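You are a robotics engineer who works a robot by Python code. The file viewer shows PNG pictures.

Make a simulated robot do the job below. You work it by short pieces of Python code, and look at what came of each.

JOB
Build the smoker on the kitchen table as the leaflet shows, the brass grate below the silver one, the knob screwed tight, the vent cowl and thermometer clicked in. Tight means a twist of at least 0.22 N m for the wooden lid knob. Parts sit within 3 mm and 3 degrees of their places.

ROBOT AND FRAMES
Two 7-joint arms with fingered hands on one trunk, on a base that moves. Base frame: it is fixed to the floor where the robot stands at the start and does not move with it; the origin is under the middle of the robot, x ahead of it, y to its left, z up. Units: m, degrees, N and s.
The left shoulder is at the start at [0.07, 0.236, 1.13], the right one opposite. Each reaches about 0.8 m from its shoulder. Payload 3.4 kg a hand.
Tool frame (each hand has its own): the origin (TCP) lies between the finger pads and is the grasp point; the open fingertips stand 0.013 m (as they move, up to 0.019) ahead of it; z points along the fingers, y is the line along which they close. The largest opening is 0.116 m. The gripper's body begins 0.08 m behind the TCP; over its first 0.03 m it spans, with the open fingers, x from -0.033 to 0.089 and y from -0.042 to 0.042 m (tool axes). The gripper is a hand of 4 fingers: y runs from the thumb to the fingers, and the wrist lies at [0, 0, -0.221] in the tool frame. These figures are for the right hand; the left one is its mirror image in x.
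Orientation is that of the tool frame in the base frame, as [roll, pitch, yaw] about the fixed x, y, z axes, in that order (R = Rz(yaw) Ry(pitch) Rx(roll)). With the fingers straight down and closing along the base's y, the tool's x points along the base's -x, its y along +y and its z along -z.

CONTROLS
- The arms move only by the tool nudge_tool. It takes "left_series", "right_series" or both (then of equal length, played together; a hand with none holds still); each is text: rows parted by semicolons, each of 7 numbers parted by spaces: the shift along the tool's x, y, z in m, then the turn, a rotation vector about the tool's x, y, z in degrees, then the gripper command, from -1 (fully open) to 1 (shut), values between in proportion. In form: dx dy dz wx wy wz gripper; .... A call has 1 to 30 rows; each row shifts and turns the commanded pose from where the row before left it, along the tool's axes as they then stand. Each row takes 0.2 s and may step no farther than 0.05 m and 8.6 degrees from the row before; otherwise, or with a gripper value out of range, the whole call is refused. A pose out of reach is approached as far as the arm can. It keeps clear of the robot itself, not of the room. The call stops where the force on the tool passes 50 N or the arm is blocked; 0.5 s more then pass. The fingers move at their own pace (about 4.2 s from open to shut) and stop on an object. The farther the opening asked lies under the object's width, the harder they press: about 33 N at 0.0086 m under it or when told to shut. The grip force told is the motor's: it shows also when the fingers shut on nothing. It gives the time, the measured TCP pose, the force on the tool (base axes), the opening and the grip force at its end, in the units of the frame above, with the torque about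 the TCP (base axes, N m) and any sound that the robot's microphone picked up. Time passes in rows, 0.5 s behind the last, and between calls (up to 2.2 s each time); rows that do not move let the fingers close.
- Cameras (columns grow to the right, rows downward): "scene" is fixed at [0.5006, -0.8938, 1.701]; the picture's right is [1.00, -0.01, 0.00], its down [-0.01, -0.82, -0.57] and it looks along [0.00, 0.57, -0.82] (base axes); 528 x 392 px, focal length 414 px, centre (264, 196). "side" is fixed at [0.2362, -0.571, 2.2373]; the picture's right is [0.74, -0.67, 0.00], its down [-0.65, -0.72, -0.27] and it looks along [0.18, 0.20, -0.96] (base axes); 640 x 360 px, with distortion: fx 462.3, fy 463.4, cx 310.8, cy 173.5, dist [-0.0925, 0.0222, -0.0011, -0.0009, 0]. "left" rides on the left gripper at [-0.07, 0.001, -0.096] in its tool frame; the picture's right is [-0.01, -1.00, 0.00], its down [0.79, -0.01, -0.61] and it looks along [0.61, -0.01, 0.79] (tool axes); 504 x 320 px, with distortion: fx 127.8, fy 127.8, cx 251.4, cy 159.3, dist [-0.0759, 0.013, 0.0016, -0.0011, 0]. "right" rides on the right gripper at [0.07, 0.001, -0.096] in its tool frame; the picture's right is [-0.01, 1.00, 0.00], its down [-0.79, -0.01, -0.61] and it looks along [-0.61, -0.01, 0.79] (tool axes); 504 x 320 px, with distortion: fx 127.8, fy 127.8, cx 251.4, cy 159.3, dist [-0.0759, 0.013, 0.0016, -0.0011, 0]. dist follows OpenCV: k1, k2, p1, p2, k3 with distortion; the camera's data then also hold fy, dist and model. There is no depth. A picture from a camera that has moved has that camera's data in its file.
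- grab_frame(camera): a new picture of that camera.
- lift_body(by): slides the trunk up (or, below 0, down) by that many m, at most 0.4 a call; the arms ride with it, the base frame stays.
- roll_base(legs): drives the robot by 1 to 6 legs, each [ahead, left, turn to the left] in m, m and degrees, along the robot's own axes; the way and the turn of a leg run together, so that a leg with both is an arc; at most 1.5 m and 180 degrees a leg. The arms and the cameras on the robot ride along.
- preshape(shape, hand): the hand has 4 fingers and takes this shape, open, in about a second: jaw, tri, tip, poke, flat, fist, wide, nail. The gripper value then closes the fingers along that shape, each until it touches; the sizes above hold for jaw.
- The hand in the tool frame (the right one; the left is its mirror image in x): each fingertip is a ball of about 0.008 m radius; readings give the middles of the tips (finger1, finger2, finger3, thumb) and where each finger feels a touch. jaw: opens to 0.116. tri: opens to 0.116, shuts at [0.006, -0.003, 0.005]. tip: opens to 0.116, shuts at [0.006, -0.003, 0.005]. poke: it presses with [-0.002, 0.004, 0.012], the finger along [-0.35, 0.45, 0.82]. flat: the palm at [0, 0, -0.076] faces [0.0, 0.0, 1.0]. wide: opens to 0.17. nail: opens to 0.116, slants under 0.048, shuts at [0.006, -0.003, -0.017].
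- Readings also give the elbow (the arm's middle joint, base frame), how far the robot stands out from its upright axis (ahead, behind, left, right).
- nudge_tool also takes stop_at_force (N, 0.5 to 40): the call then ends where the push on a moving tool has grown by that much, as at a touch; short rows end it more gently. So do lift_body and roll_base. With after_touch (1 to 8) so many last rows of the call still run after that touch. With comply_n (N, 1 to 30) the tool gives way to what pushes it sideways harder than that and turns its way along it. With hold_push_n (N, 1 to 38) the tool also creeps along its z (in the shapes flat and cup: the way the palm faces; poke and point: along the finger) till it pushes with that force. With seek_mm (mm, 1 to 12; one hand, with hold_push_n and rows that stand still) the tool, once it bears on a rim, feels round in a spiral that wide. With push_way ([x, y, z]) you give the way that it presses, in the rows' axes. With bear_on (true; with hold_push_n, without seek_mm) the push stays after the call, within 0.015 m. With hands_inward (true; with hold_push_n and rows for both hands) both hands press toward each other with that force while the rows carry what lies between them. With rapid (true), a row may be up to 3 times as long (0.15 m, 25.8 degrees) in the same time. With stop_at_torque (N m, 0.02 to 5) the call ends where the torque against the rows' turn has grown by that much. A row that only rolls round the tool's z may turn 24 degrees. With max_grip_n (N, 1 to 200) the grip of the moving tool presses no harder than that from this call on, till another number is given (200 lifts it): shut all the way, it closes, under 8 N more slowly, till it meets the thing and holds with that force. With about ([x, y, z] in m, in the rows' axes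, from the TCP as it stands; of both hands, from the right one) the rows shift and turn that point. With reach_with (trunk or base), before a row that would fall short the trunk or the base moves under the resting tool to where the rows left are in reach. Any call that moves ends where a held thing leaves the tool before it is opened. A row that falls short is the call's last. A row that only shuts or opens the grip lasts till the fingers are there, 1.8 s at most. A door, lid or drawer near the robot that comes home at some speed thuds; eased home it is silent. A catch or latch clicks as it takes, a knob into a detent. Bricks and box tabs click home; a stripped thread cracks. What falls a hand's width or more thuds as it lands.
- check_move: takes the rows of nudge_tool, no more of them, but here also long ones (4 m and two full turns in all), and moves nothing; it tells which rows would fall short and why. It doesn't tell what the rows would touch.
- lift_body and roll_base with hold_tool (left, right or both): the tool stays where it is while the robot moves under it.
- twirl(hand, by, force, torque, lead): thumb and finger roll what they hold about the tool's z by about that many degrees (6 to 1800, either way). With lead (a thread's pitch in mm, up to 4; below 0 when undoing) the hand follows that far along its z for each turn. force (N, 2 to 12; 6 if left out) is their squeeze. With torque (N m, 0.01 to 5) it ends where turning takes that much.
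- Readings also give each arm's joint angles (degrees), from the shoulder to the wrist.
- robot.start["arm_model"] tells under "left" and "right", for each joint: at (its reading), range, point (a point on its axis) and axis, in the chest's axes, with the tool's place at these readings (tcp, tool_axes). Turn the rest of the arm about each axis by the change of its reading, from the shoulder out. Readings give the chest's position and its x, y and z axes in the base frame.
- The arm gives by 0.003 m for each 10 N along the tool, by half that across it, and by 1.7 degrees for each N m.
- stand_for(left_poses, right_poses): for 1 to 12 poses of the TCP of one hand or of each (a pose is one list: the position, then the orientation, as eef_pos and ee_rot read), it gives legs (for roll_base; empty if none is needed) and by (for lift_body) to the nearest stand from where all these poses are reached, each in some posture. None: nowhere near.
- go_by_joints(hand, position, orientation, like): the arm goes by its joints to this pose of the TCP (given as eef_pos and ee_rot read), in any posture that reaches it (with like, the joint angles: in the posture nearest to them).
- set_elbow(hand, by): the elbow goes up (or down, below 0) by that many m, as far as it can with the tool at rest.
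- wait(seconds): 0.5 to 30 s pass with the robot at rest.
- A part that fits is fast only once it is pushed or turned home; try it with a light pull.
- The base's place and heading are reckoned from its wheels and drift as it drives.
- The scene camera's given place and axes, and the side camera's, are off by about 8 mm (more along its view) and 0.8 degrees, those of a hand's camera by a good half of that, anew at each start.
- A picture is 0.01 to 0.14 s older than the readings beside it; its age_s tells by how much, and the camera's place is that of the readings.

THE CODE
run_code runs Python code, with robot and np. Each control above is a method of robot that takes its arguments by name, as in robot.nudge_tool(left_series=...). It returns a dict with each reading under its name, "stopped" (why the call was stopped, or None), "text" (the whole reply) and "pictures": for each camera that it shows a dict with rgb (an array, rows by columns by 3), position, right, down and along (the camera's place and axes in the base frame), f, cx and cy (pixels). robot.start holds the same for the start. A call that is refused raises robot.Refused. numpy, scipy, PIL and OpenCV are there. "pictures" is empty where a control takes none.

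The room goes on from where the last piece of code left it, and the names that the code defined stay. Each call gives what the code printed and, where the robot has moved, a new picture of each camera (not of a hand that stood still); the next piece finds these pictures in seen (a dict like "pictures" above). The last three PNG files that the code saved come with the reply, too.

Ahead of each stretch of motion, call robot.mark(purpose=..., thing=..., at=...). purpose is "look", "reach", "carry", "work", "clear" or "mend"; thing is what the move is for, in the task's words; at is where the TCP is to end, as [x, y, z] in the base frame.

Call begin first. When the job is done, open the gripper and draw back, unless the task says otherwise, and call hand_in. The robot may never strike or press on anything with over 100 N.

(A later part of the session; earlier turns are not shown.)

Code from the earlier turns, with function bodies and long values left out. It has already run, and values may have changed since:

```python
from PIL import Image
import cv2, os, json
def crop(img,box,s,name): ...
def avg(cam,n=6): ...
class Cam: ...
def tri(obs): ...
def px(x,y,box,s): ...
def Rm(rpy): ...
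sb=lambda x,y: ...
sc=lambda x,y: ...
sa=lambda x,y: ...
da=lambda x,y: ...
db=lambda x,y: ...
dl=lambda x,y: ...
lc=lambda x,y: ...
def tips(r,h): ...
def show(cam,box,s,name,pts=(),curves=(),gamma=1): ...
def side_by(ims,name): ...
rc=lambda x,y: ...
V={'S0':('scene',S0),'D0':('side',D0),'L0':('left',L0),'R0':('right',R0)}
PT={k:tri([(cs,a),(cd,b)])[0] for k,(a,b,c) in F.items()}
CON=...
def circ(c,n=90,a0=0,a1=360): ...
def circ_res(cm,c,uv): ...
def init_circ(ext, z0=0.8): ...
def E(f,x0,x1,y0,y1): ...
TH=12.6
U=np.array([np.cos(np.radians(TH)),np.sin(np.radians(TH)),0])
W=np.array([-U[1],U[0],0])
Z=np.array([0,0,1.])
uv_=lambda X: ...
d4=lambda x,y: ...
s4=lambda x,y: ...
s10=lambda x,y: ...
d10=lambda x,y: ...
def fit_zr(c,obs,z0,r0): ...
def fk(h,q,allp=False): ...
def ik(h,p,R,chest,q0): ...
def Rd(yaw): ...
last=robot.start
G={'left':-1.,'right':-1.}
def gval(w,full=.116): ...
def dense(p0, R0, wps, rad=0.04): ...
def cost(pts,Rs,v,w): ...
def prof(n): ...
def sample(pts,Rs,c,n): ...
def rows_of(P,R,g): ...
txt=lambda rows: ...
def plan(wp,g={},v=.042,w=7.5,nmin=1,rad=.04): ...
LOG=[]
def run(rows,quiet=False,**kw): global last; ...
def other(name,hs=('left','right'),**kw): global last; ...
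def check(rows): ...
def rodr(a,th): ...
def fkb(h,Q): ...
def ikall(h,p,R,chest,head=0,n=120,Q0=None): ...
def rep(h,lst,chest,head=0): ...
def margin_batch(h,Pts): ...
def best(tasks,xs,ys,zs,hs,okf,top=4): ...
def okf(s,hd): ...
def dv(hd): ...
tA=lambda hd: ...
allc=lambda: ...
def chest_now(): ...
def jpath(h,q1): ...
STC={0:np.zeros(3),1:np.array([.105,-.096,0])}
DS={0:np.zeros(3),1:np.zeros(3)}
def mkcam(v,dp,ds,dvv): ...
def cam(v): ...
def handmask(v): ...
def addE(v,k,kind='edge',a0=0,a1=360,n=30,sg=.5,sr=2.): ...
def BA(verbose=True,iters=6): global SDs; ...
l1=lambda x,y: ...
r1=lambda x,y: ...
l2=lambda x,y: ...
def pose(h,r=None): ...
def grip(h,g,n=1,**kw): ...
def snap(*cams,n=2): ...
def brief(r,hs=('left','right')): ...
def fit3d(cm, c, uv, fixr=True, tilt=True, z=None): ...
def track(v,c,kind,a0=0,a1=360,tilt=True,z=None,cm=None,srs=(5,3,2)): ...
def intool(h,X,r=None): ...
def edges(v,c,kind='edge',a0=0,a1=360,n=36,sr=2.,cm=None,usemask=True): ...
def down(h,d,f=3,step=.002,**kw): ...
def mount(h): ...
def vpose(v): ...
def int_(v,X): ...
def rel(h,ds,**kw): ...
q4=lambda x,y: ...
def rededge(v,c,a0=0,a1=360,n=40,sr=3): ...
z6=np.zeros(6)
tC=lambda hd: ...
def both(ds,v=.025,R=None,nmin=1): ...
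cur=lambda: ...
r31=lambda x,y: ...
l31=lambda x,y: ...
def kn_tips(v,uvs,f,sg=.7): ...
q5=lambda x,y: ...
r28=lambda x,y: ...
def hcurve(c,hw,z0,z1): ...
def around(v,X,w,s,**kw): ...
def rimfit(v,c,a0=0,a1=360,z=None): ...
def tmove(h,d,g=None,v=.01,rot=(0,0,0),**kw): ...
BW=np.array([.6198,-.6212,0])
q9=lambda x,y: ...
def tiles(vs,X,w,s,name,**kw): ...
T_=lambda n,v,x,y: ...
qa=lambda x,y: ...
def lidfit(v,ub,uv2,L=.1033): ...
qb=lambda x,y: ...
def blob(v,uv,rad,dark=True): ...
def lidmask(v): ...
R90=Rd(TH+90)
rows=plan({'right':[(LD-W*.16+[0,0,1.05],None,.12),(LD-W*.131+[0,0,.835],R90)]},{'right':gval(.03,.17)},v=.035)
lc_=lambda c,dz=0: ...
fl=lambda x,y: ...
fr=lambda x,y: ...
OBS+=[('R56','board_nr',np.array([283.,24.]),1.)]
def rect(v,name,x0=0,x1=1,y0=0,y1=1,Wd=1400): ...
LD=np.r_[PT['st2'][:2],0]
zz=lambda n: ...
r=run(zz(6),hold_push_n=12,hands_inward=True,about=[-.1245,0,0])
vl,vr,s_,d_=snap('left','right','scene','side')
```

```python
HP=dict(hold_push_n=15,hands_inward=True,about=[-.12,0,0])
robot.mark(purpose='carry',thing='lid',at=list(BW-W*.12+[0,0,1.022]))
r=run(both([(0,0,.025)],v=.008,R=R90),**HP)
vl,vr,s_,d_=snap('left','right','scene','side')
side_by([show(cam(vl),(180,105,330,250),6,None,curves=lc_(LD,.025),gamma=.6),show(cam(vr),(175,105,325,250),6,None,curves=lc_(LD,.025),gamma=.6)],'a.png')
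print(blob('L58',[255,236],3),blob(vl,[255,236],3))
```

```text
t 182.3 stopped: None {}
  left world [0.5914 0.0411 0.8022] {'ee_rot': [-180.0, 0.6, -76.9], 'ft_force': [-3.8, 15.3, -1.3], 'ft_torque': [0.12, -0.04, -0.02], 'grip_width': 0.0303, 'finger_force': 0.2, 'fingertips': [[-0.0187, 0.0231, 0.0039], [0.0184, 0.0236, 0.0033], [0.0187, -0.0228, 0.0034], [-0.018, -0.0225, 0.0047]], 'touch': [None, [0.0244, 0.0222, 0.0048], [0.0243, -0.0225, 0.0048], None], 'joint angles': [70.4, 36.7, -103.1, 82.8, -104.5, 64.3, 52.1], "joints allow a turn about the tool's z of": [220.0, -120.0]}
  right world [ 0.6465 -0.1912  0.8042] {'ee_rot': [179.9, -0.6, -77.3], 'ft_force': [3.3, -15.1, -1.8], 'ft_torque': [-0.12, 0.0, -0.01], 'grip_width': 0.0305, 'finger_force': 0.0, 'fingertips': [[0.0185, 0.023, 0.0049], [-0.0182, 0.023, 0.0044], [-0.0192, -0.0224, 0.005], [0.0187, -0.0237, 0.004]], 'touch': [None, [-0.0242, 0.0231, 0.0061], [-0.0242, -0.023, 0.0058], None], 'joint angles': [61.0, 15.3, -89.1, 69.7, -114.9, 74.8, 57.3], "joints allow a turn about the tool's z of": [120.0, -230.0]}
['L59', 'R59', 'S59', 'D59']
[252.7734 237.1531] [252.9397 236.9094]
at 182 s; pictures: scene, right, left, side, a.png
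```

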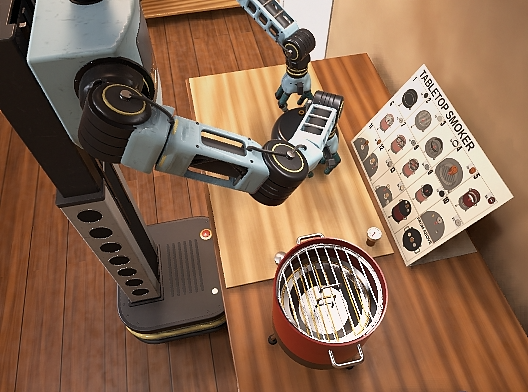

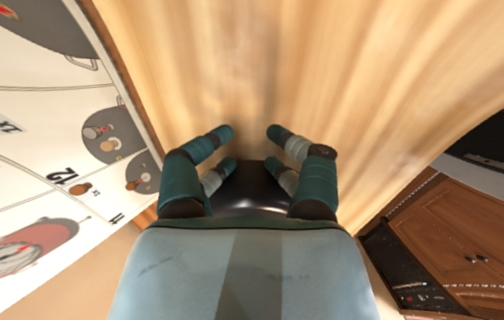

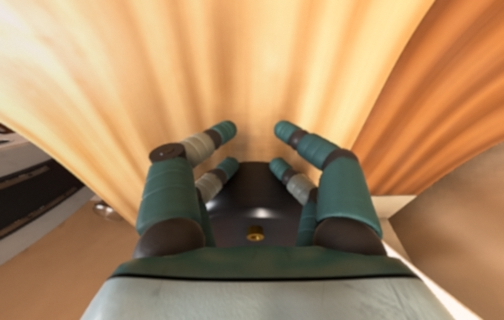

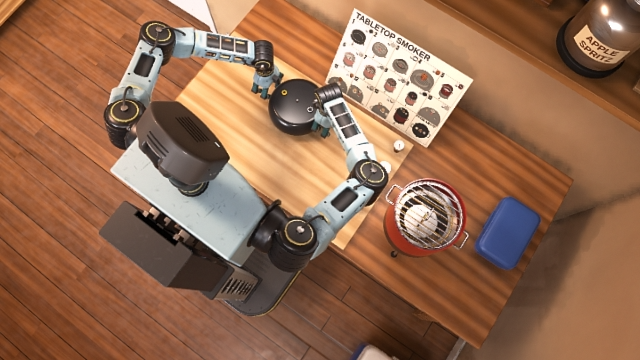

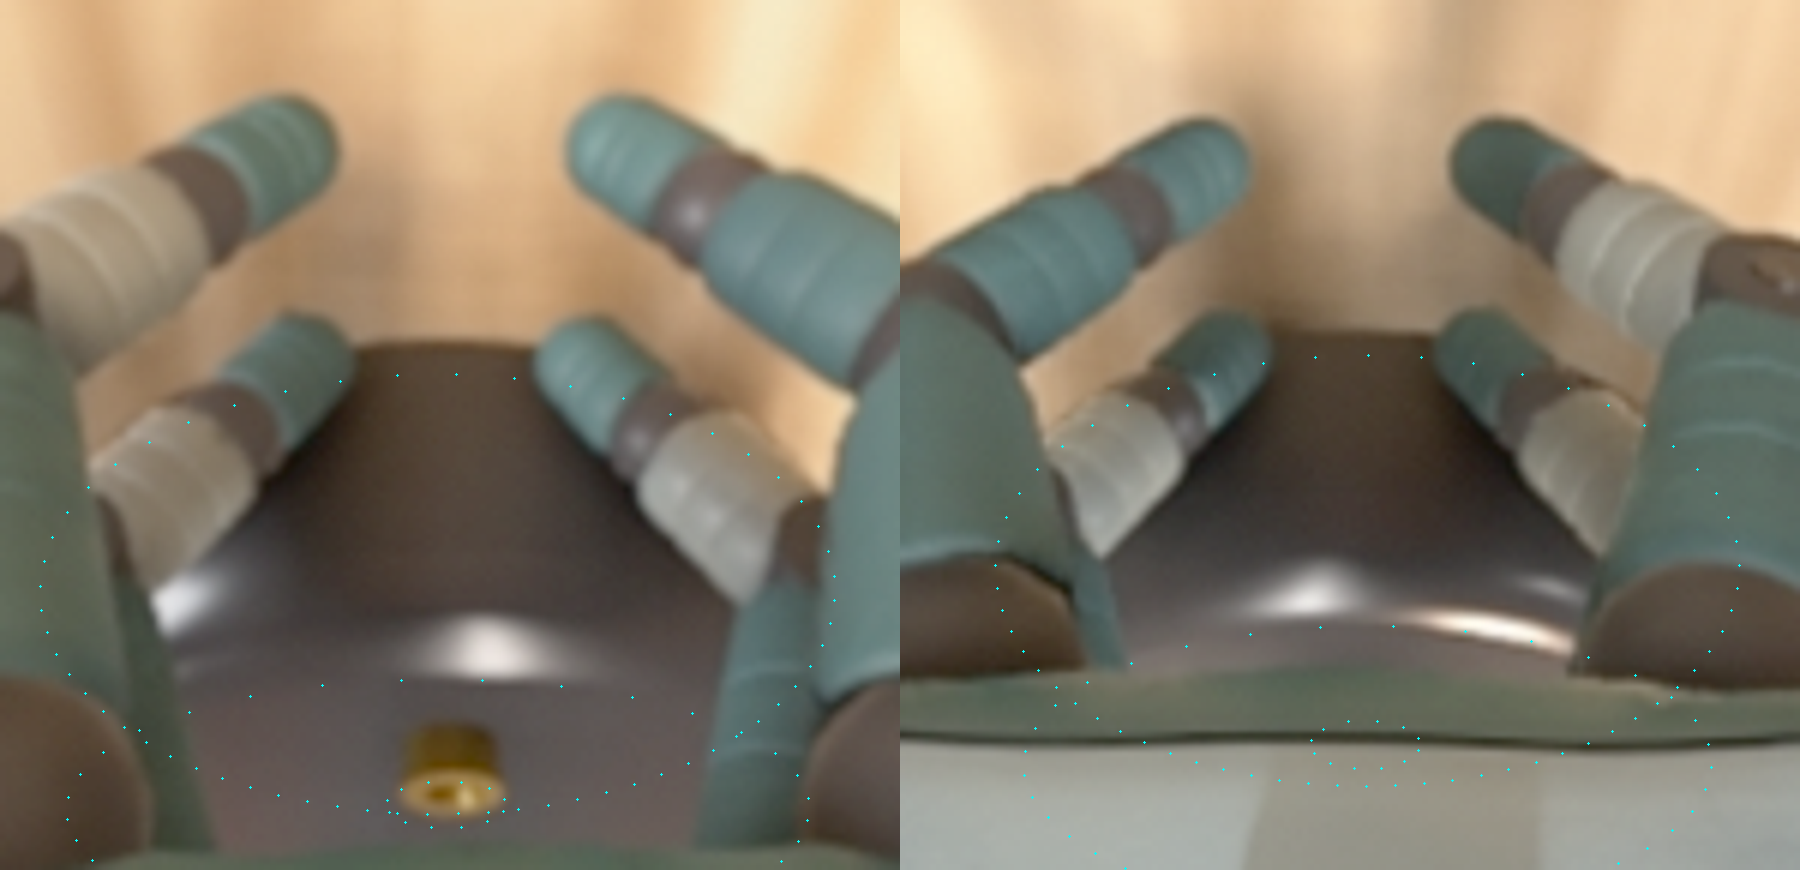

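```python
sh=-.119*U-.213*W
rows=both([tuple(sh*.12+[0,0,.21])+(.1,),tuple(sh+[0,0,.257])],v=.024,R=R90); check(rows)
r=run(rows,**HP)
vl,vr,s_,d_=snap('left','right','scene','side'); print(blob(vl,[255,236],3),last['stands out'])
```

```text
20 rows: every row is in reach
left fingertips at the last pose, as now bent (base frame): [[0.496, -0.185, 1.058], [0.505, -0.222, 1.058], [0.55, -0.212, 1.058], [0.541, -0.175, 1.057]]
right fingertips at the last pose, as now bent (base frame): [[0.556, -0.446, 1.056], [0.548, -0.409, 1.057], [0.593, -0.399, 1.057], [0.601, -0.436, 1.058]]
t 186.9 stopped: None {}
  left world [ 0.5267 -0.2157  1.0615] {'ee_rot': [-179.9, 0.1, -77.1], 'ft_force': [0.2, -0.3, 1.1], 'ft_torque': [0.0, 0.0, -0.02], 'grip_width': 0.0303, 'finger_force': 0.0, 'fingertips': [[-0.0187, 0.0231, 0.0039], [0.0191, 0.0229, 0.0052], [0.0187, -0.0228, 0.0034], [-0.018, -0.0225, 0.0047]], 'joint angles': [92.8, 9.8, -86.9, 101.3, -86.8, 93.0, 92.2], "joints allow a turn about the tool's z of": [260.0, -80.0]}
  right world [ 0.5723 -0.4077  1.0618] {'ee_rot': [-179.9, 0.2, -77.1], 'ft_force': [0.5, 0.3, -0.5], 'ft_torque': [-0.03, 0.01, -0.05], 'grip_width': 0.0318, 'finger_force': 0.0, 'fingertips': [[0.0185, 0.023, 0.0049], [-0.0179, 0.0229, 0.0034], [-0.0196, -0.0236, 0.0039], [0.0187, -0.0237, 0.004]], 'joint angles': [75.0, 70.7, -67.2, 129.8, -88.4, 99.5, 57.8], "joints allow a turn about the tool's z of": [110.0, -230.0]}
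['L60', 'R60', 'S60', 'D60']
[253.9953 238.5829] [0.43, 0.263, 0.306, 0.555]
at 187 s; pictures: scene, right, left, side
```

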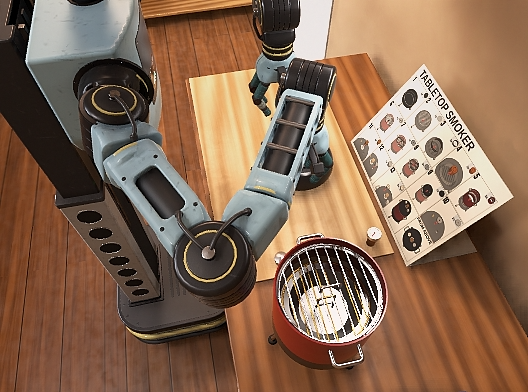

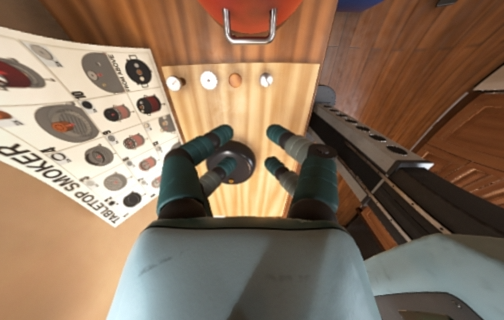

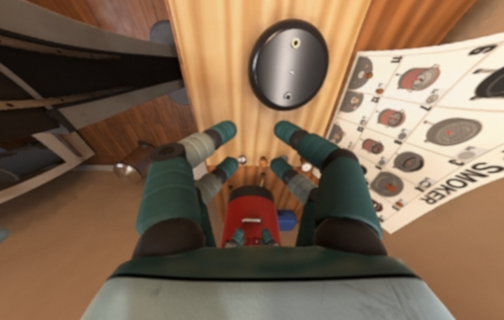

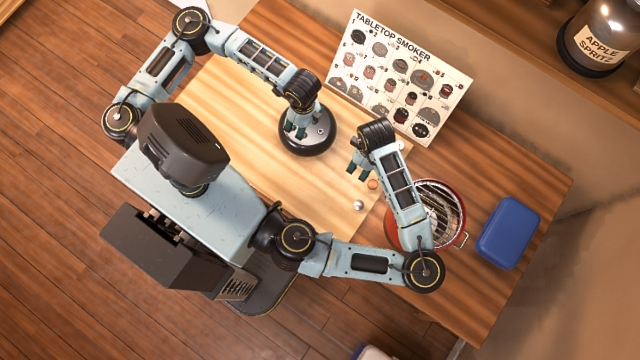

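```python
import inspect
vs=snap('left','right','scene','side',n=3)
for v in vs[:1]: show(cam(v),(0,0,504,320),3,'a.png')
show(cam(vs[2]),(150,0,450,300),4,'b.png')
show(cam(vs[3]),(160,0,480,220),4,'c.png')
for r in LOG[-6:]: print({k:r[k] for k in r if k in('clock','stopped','left_eef_pos','right_eef_pos','left_ft_force','right_ft_force')}, [l for l in r['text'].split('\n') if not l.startswith(('left','right','chest','robot','stands','trunk','clock'))])
```

```text
['L61', 'R61', 'S61', 'D61']
{'stopped': None, 'clock': 173.6, 'left_eef_pos': [0.5886, 0.0507, 0.8343], 'left_ft_force': [0.6, 0.8, 0.5], 'right_eef_pos': [0.5946, -0.5074, 1.1094], 'right_ft_force': [-0.5, 0.0, 0.4]} []
{'stopped': None, 'clock': 177.3, 'left_eef_pos': [0.59, 0.0525, 0.8353], 'left_ft_force': [-0.5, -0.9, 0.4], 'right_eef_pos': [0.6472, -0.205, 0.8358], 'right_ft_force': [0.9, -0.4, 0.4]} []
{'stopped': None, 'clock': 179.0, 'left_eef_pos': [0.5902, 0.0454, 0.78], 'left_ft_force': [-0.4, 0.1, -0.3], 'right_eef_pos': [0.6456, -0.1958, 0.7807], 'right_ft_force': [0.9, 1.1, 0.2]} []
{'stopped': None, 'clock': 180.4, 'left_eef_pos': [0.5911, 0.0421, 0.7795], 'left_ft_force': [-2.5, 11.6, 1.4], 'right_eef_pos': [0.6453, -0.1919, 0.7799], 'right_ft_force': [1.5, -11.1, 0.9]} []
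{'stopped': None, 'clock': 182.3, 'left_eef_pos': [0.5904, 0.041, 0.8022], 'left_ft_force': [-3.8, 15.3, -1.3], 'right_eef_pos': [0.6458, -0.1913, 0.8042], 'right_ft_force': [3.3, -15.1, -1.8]} []
{'stopped': None, 'clock': 186.9, 'left_eef_pos': [0.526, -0.2159, 1.0615], 'left_ft_force': [0.2, -0.3, 1.1], 'right_eef_pos': [0.5718, -0.4078, 1.0618], 'right_ft_force': [0.5, 0.3, -0.5]} []
at 187 s; pictures: a.png, b.png, c.png
```

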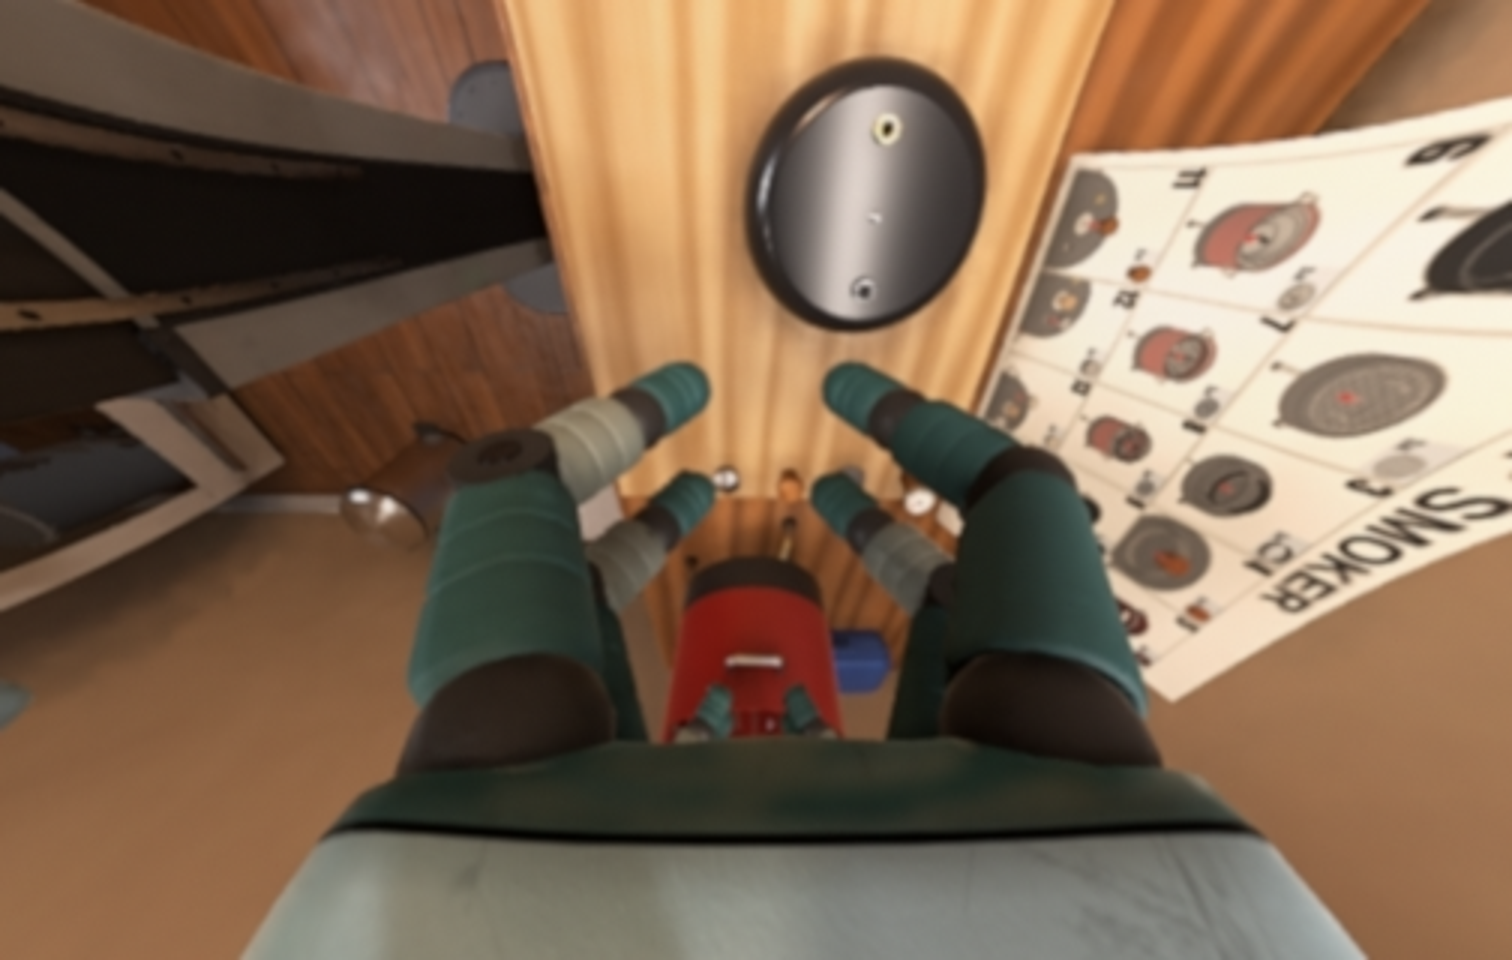

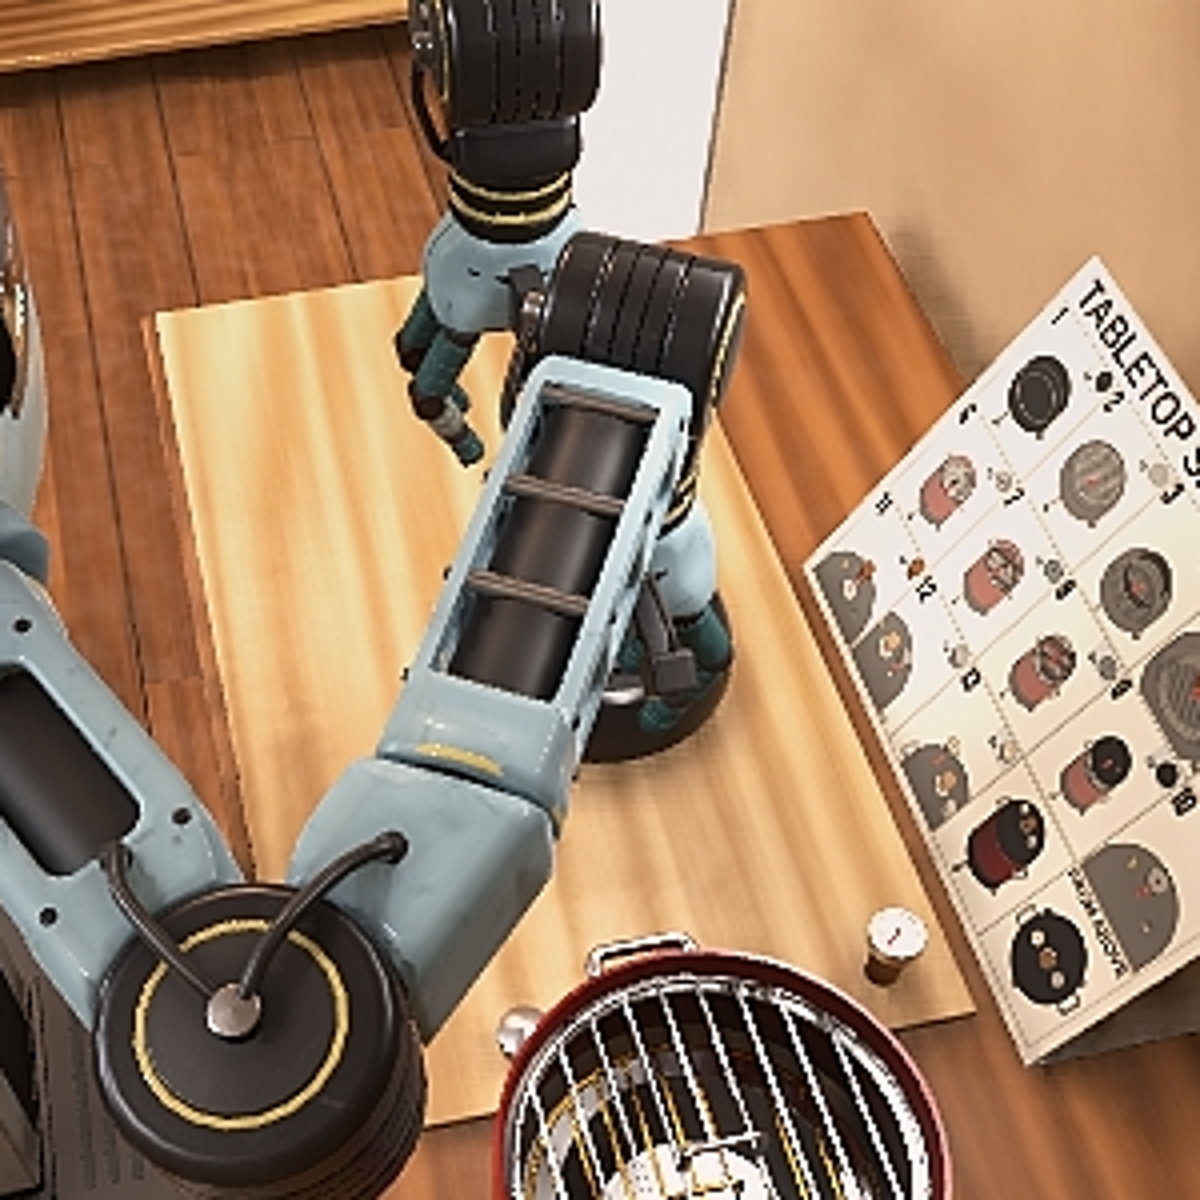

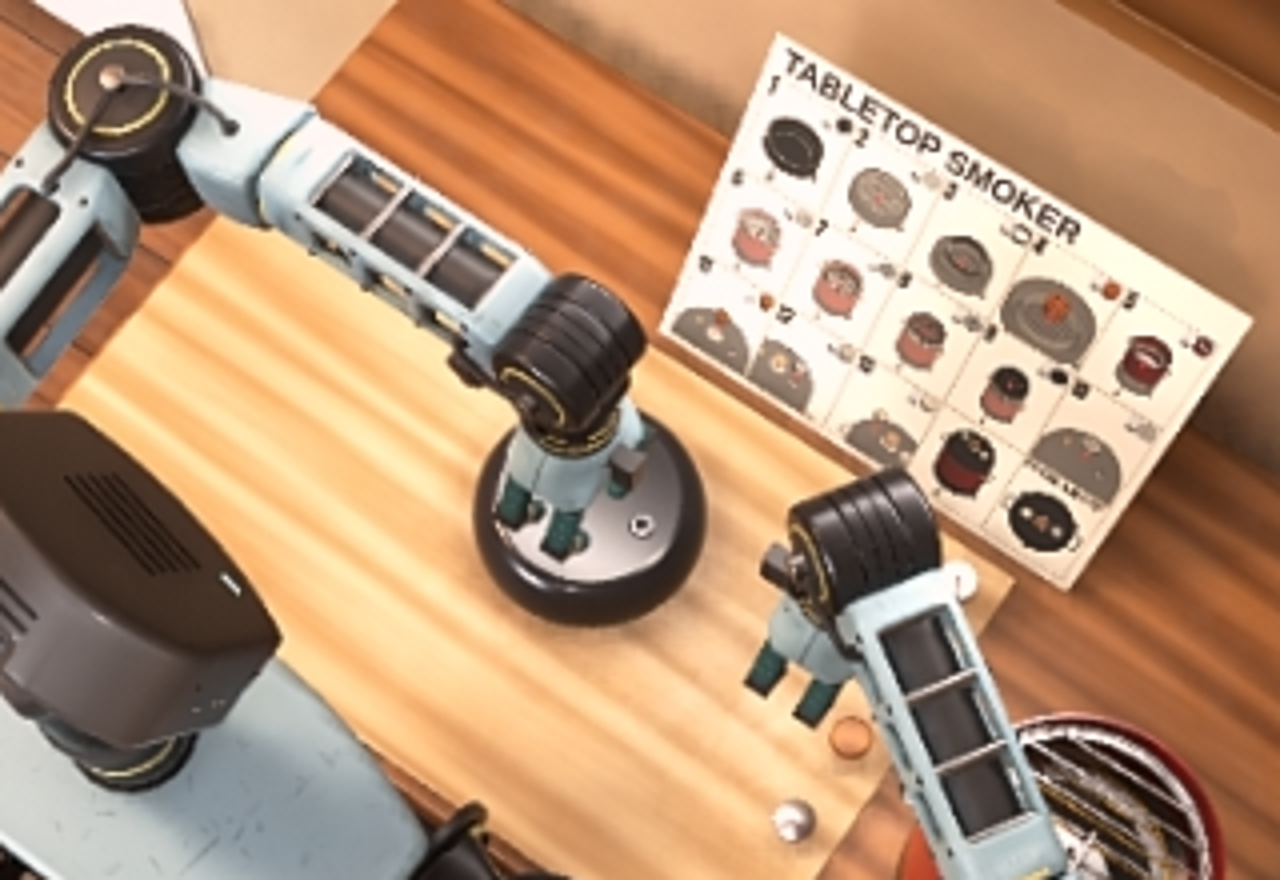

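```python
for nm in ('rows','rw','r','rs'):
    x=globals().get(nm)
    if isinstance(x,dict) and 'left' in x:
        print(nm); print(np.cumsum(np.array(x['left'])[:,:3],0).round(3))
ub=blob('L61',(296,42.5),2.5); u2=blob('L61',(288,96.5),2.5); print(ub,u2)
cm=cam('L61'); a,b=cm.onz(ub,.8243),cm.onz(u2,.8243); print(a,b,np.linalg.norm(a-b),(a+b)/2,np.degrees(np.arctan2(-(a-b)[0],(a-b)[1])))
print(lidfit('L61',ub,u2))
LD2=(a+b)/2; print(uv_(LD2),uv_(LD))
ims=[]
for v,s in(('L61',6),('R61',6),('D61',8)):
    c=cam(v).proj(np.r_[LD2[:2],.8]); r_=int(330/s); box=(int(c[0])-r_,int(c[1])-r_,int(c[0])+r_,int(c[1])+r_)
    ims.append(show(cam(v),box,s,None,curves=lc_(LD2)))
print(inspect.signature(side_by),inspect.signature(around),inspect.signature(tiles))
im=Image.new('RGB',(1980,660))
for i,x in enumerate(ims): im.paste(x,(660*i,0))
im.save('a.png')
```

```text
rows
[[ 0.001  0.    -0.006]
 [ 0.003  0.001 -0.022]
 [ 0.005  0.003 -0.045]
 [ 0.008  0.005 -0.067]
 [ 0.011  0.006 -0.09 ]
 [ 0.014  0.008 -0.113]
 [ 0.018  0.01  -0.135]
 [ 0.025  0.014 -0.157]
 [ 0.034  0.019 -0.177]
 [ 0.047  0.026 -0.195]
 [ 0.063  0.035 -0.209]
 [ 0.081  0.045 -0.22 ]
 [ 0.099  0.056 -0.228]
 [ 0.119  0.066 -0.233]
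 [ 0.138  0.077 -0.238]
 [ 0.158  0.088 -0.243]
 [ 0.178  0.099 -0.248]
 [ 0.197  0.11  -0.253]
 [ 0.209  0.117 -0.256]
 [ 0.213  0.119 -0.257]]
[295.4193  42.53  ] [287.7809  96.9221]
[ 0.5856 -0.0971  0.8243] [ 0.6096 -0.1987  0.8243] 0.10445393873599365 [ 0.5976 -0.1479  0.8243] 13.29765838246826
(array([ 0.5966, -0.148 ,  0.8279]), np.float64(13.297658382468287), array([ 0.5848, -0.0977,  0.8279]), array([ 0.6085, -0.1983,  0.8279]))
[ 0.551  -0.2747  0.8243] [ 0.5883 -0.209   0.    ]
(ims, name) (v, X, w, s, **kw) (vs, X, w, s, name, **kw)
at 187 s; pictures: a.png
```

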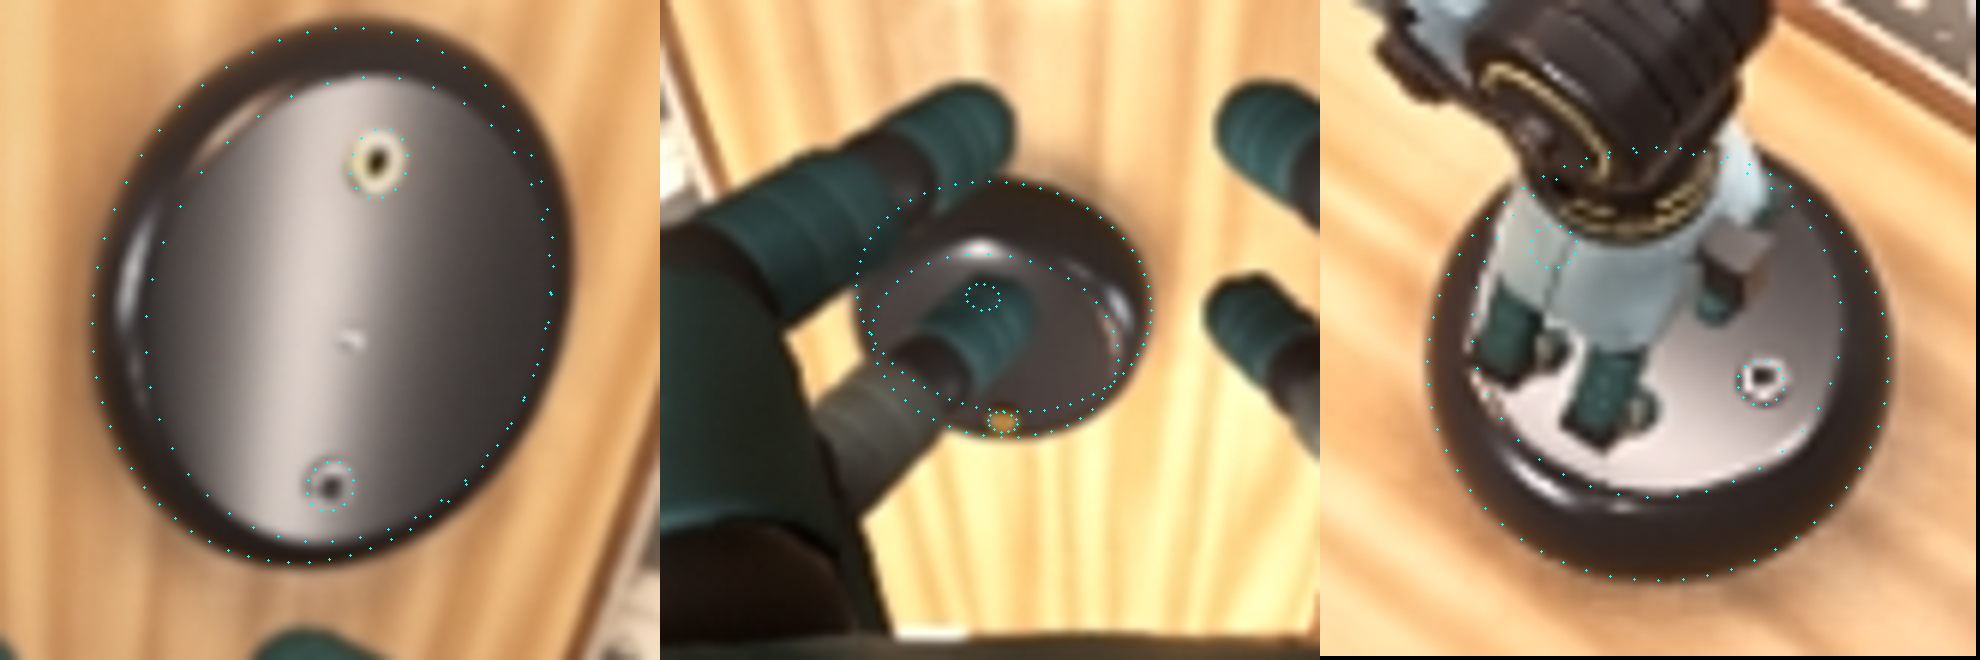

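```python
show(cam('D61'),(0,0,640,360),3,'a.png',curves=[np.array([U*u+W*v+Z*.15 for u,v in [(0.018+a,-.596+b) for a in np.linspace(-.263,.263,15) for b in(-.27,.27)]+[(0.018+a,-.596+b) for b in np.linspace(-.27,.27,15) for a in(-.263,.263)]])])
print(chest_now())
LD2=np.array([.5972,-.1478,0])
ch=U*.102+W*(-.129)+Z*1.14
rep('left',[('lid',LD2+W*.1245+Z*.78,R90)],ch,TH); rep('right',[('lid',LD2-W*.1245+Z*.78,R90)],ch,TH)
print([uv_(cam('S61').onz(np.array(p),.7595)) for p in[(190,79),(212,220)]])
for r in LOG[-4:]: print(r['left_joint angles'],r['right_joint angles'],r['chest position'],r['left_fingertips'],r['right_fingertips'])
```

```text
(array([ 0.1607, -0.246 ,  1.2517]), 12.4)
lid        | m 32 [  72    9  -92   79 -107   82   72] ez 1.05 | none
lid        | m 42 [  79   59 -101  102 -100   71   46] ez 1.10 | m  0 [-66 137  31 102 -78  47  45] ez 1.20
[array([0.2926, 0.1608, 0.7595]), array([ 0.2832, -0.4071,  0.7595])]
[68.0, 35.3, -103.8, 78.7, -104.3, 60.9, 49.8] [58.9, 14.7, -89.7, 66.4, -115.4, 71.3, 55.3] [0.1612, -0.2441, 1.2505] [[-0.0187, 0.0231, 0.0039], [0.0184, 0.0236, 0.0033], [0.0186, -0.0233, 0.004], [-0.018, -0.0225, 0.0047]] [[0.0185, 0.023, 0.0049], [-0.0182, 0.023, 0.0044], [-0.0186, -0.0232, 0.004], [0.0187, -0.0237, 0.004]]
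[68.0, 34.6, -103.8, 78.5, -104.7, 61.4, 50.7] [59.0, 13.6, -89.8, 65.3, -115.6, 71.6, 55.6] [0.1606, -0.2442, 1.2506] [[-0.0187, 0.0231, 0.0039], [0.0184, 0.0236, 0.0033], [0.0188, -0.0234, 0.0051], [-0.018, -0.0225, 0.0047]] [[0.0185, 0.023, 0.0049], [-0.0182, 0.023, 0.0044], [-0.0192, -0.0224, 0.005], [0.0187, -0.0237, 0.004]]
[70.4, 36.7, -103.1, 82.8, -104.5, 64.3, 52.1] [61.0, 15.3, -89.1, 69.7, -114.9, 74.8, 57.3] [0.1616, -0.2445, 1.2512] [[-0.0187, 0.0231, 0.0039], [0.0184, 0.0236, 0.0033], [0.0187, -0.0228, 0.0034], [-0.018, -0.0225, 0.0047]] [[0.0185, 0.023, 0.0049], [-0.0182, 0.023, 0.0044], [-0.0192, -0.0224, 0.005], [0.0187, -0.0237, 0.004]]
[92.8, 9.8, -86.9, 101.3, -86.8, 93.0, 92.2] [75.0, 70.7, -67.2, 129.8, -88.4, 99.5, 57.8] [0.1607, -0.246, 1.2517] [[-0.0187, 0.0231, 0.0039], [0.0191, 0.0229, 0.0052], [0.0187, -0.0228, 0.0034], [-0.018, -0.0225, 0.0047]] [[0.0185, 0.023, 0.0049], [-0.0179, 0.0229, 0.0034], [-0.0196, -0.0236, 0.0039], [0.0187, -0.0237, 0.004]]
at 187 s; pictures: a.png
```

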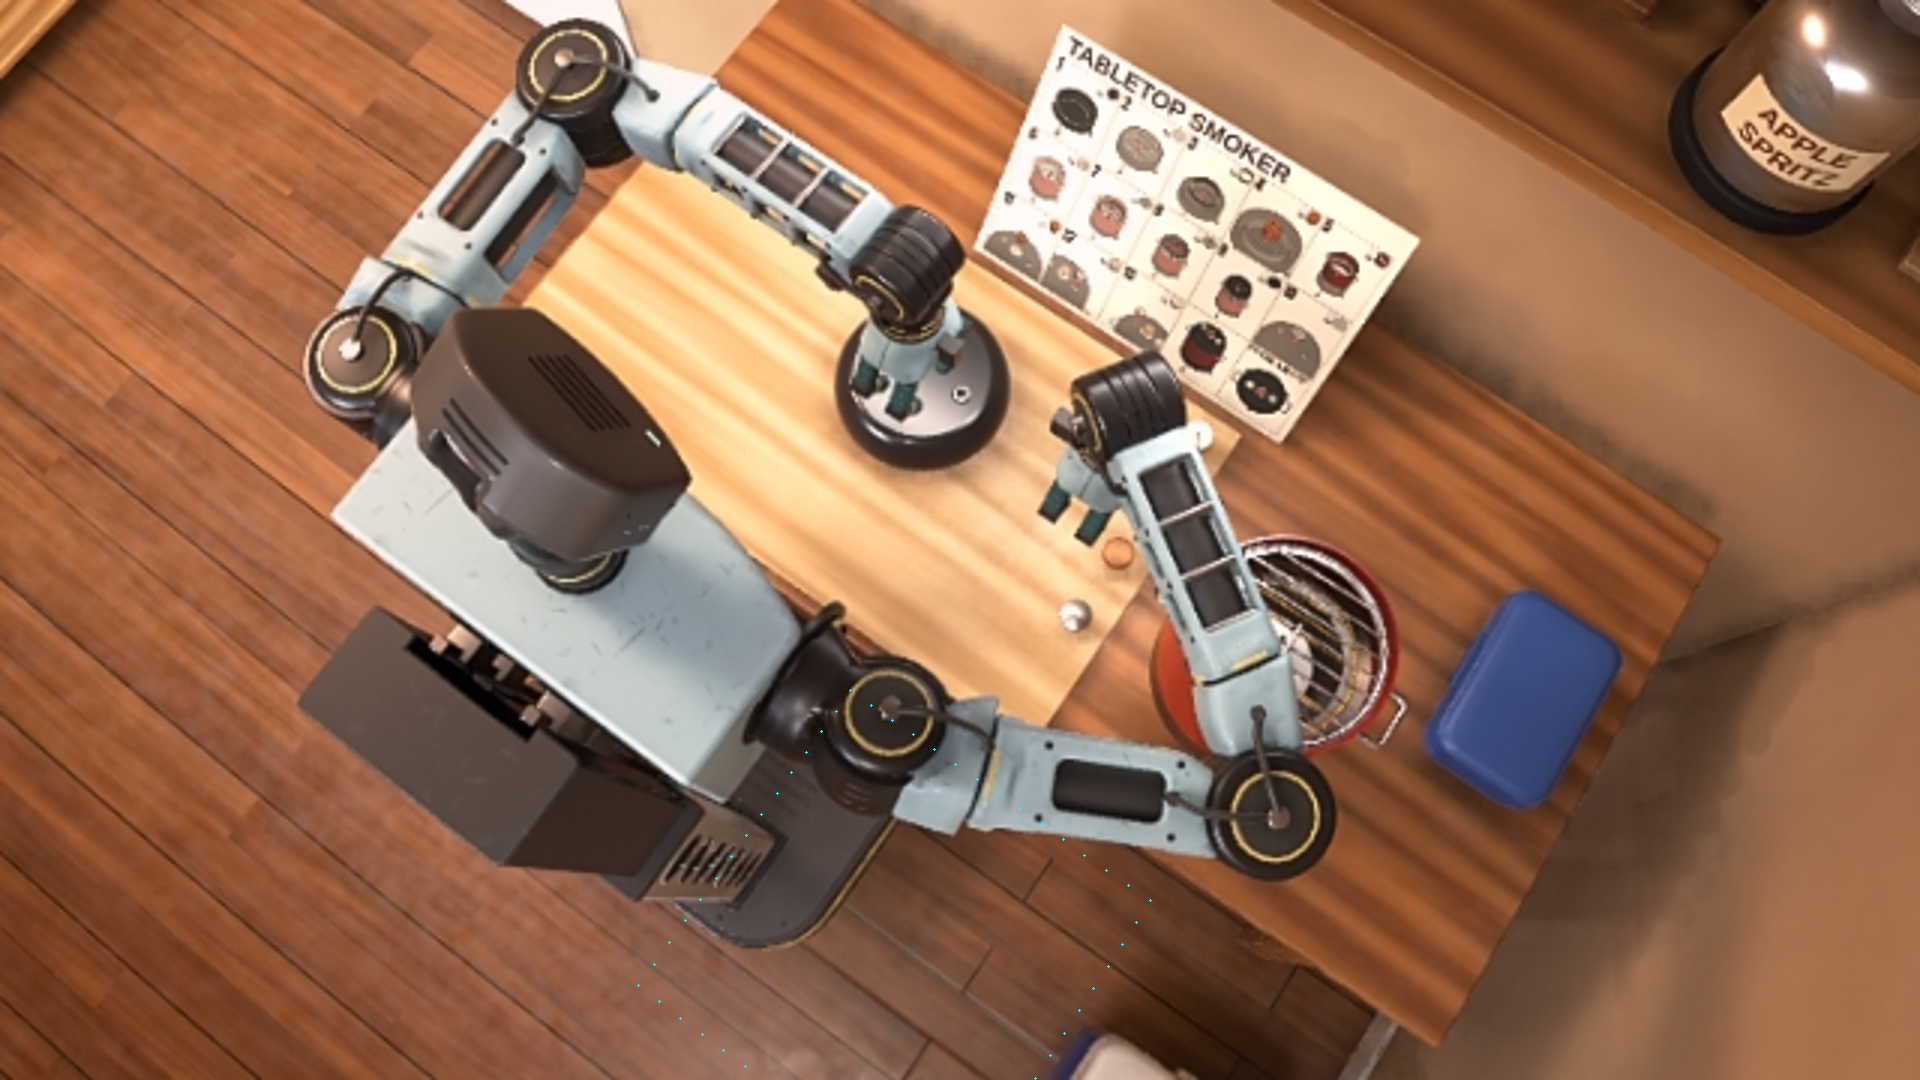

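```python
print({k:uv_(STC[k]) for k in STC})
cD=cam('D61')
print('table corners',[uv_(cD.onz(np.array(p)/3-.5,.75)) for p in[(1437,1047),(1720,541)]])
print('base',[uv_(cD.onz(np.array(p)/3-.5,z)) for p in[(890,822),(830,910),(770,947),(715,935),(680,905)] for z in(.2,)])
g=lambda u0,u1,v0,v1,z:np.array([U*u+W*v+Z*z for u,v in [(a,b) for a in np.linspace(u0,u1,12) for b in(v0,v1)]+[(a,b) for b in np.linspace(v0,v1,12) for a in(u0,u1)]])
show(cD,(320,260,500,360),8,'a.png',gamma=.7)
show(cam('L61'),(0,0,260,220),6,'b.png',gamma=.6)
show(cam('R61'),(0,0,504,320),3,'c.png',gamma=.6)
print(list(V))
```

```text
{0: array([0., 0., 0.]), 1: array([ 0.0815, -0.1166,  0.    ]), 2: array([ 0.0963, -0.5978,  0.    ]), 3: array([ 0.1011, -0.2731,  0.    ])}
table corners [array([ 0.2746, -1.1174,  0.75  ]), array([ 0.9292, -1.118 ,  0.75  ])]
base [array([ 0.1548, -0.4901,  0.2   ]), array([ 0.005 , -0.4919,  0.2   ]), array([-0.0855, -0.4525,  0.2   ]), array([-0.1176, -0.3788,  0.2   ]), array([-0.1135, -0.313 ,  0.2   ])]
['S0', 'D0', 'L0', 'R0', 'L1', 'R1', 'L2', 'R2', 'R3', 'R11', 'R12', 'R13', 'R14', 'R15', 'R16', 'R17', 'S17', 'D17', 'R18', 'R19', 'S19', 'D19', 'R20', 'R21', 'R22', 'R23', 'R24', 'S24', 'D24', 'R25', 'R26', 'R27', 'R28', 'L28', 'S28', 'D28', 'R29', 'L29', 'R30', 'L30', 'S30', 'D30', 'R31', 'L31', 'S31', 'D31', 'R32', 'L32', 'S32', 'D32', 'R33', 'L33', 'S33', 'D33', 'R34', 'L34', 'S34', 'D34', 'L35', 'L36', 'S36', 'L37', 'L38', 'L39', 'R39', 'S39', 'D39', 'L40', 'L41', 'R41', 'S41', 'D41', 'L42', 'R42', 'S42', 'D42', 'L43', 'L44', 'L45', 'L46', 'S46', 'L47', 'R47', 'S47', 'D47', 'L48', 'L49', 'L50', 'S50', 'L51', 'R51', 'S51', 'D51', 'L52', 'L53', 'L54', 'L55', 'S55', 'D55', 'L56', 'R56', 'L57', 'R57', 'S57', 'D57', 'L58', 'R58', 'S58', 'D58', 'L59', 'R59', 'S59',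 'D59', 'L60', 'R60', 'S60', 'D60', 'L61', 'R61', 'S61', 'D61']
at 187 s; pictures: a.png, b.png, c.png
```

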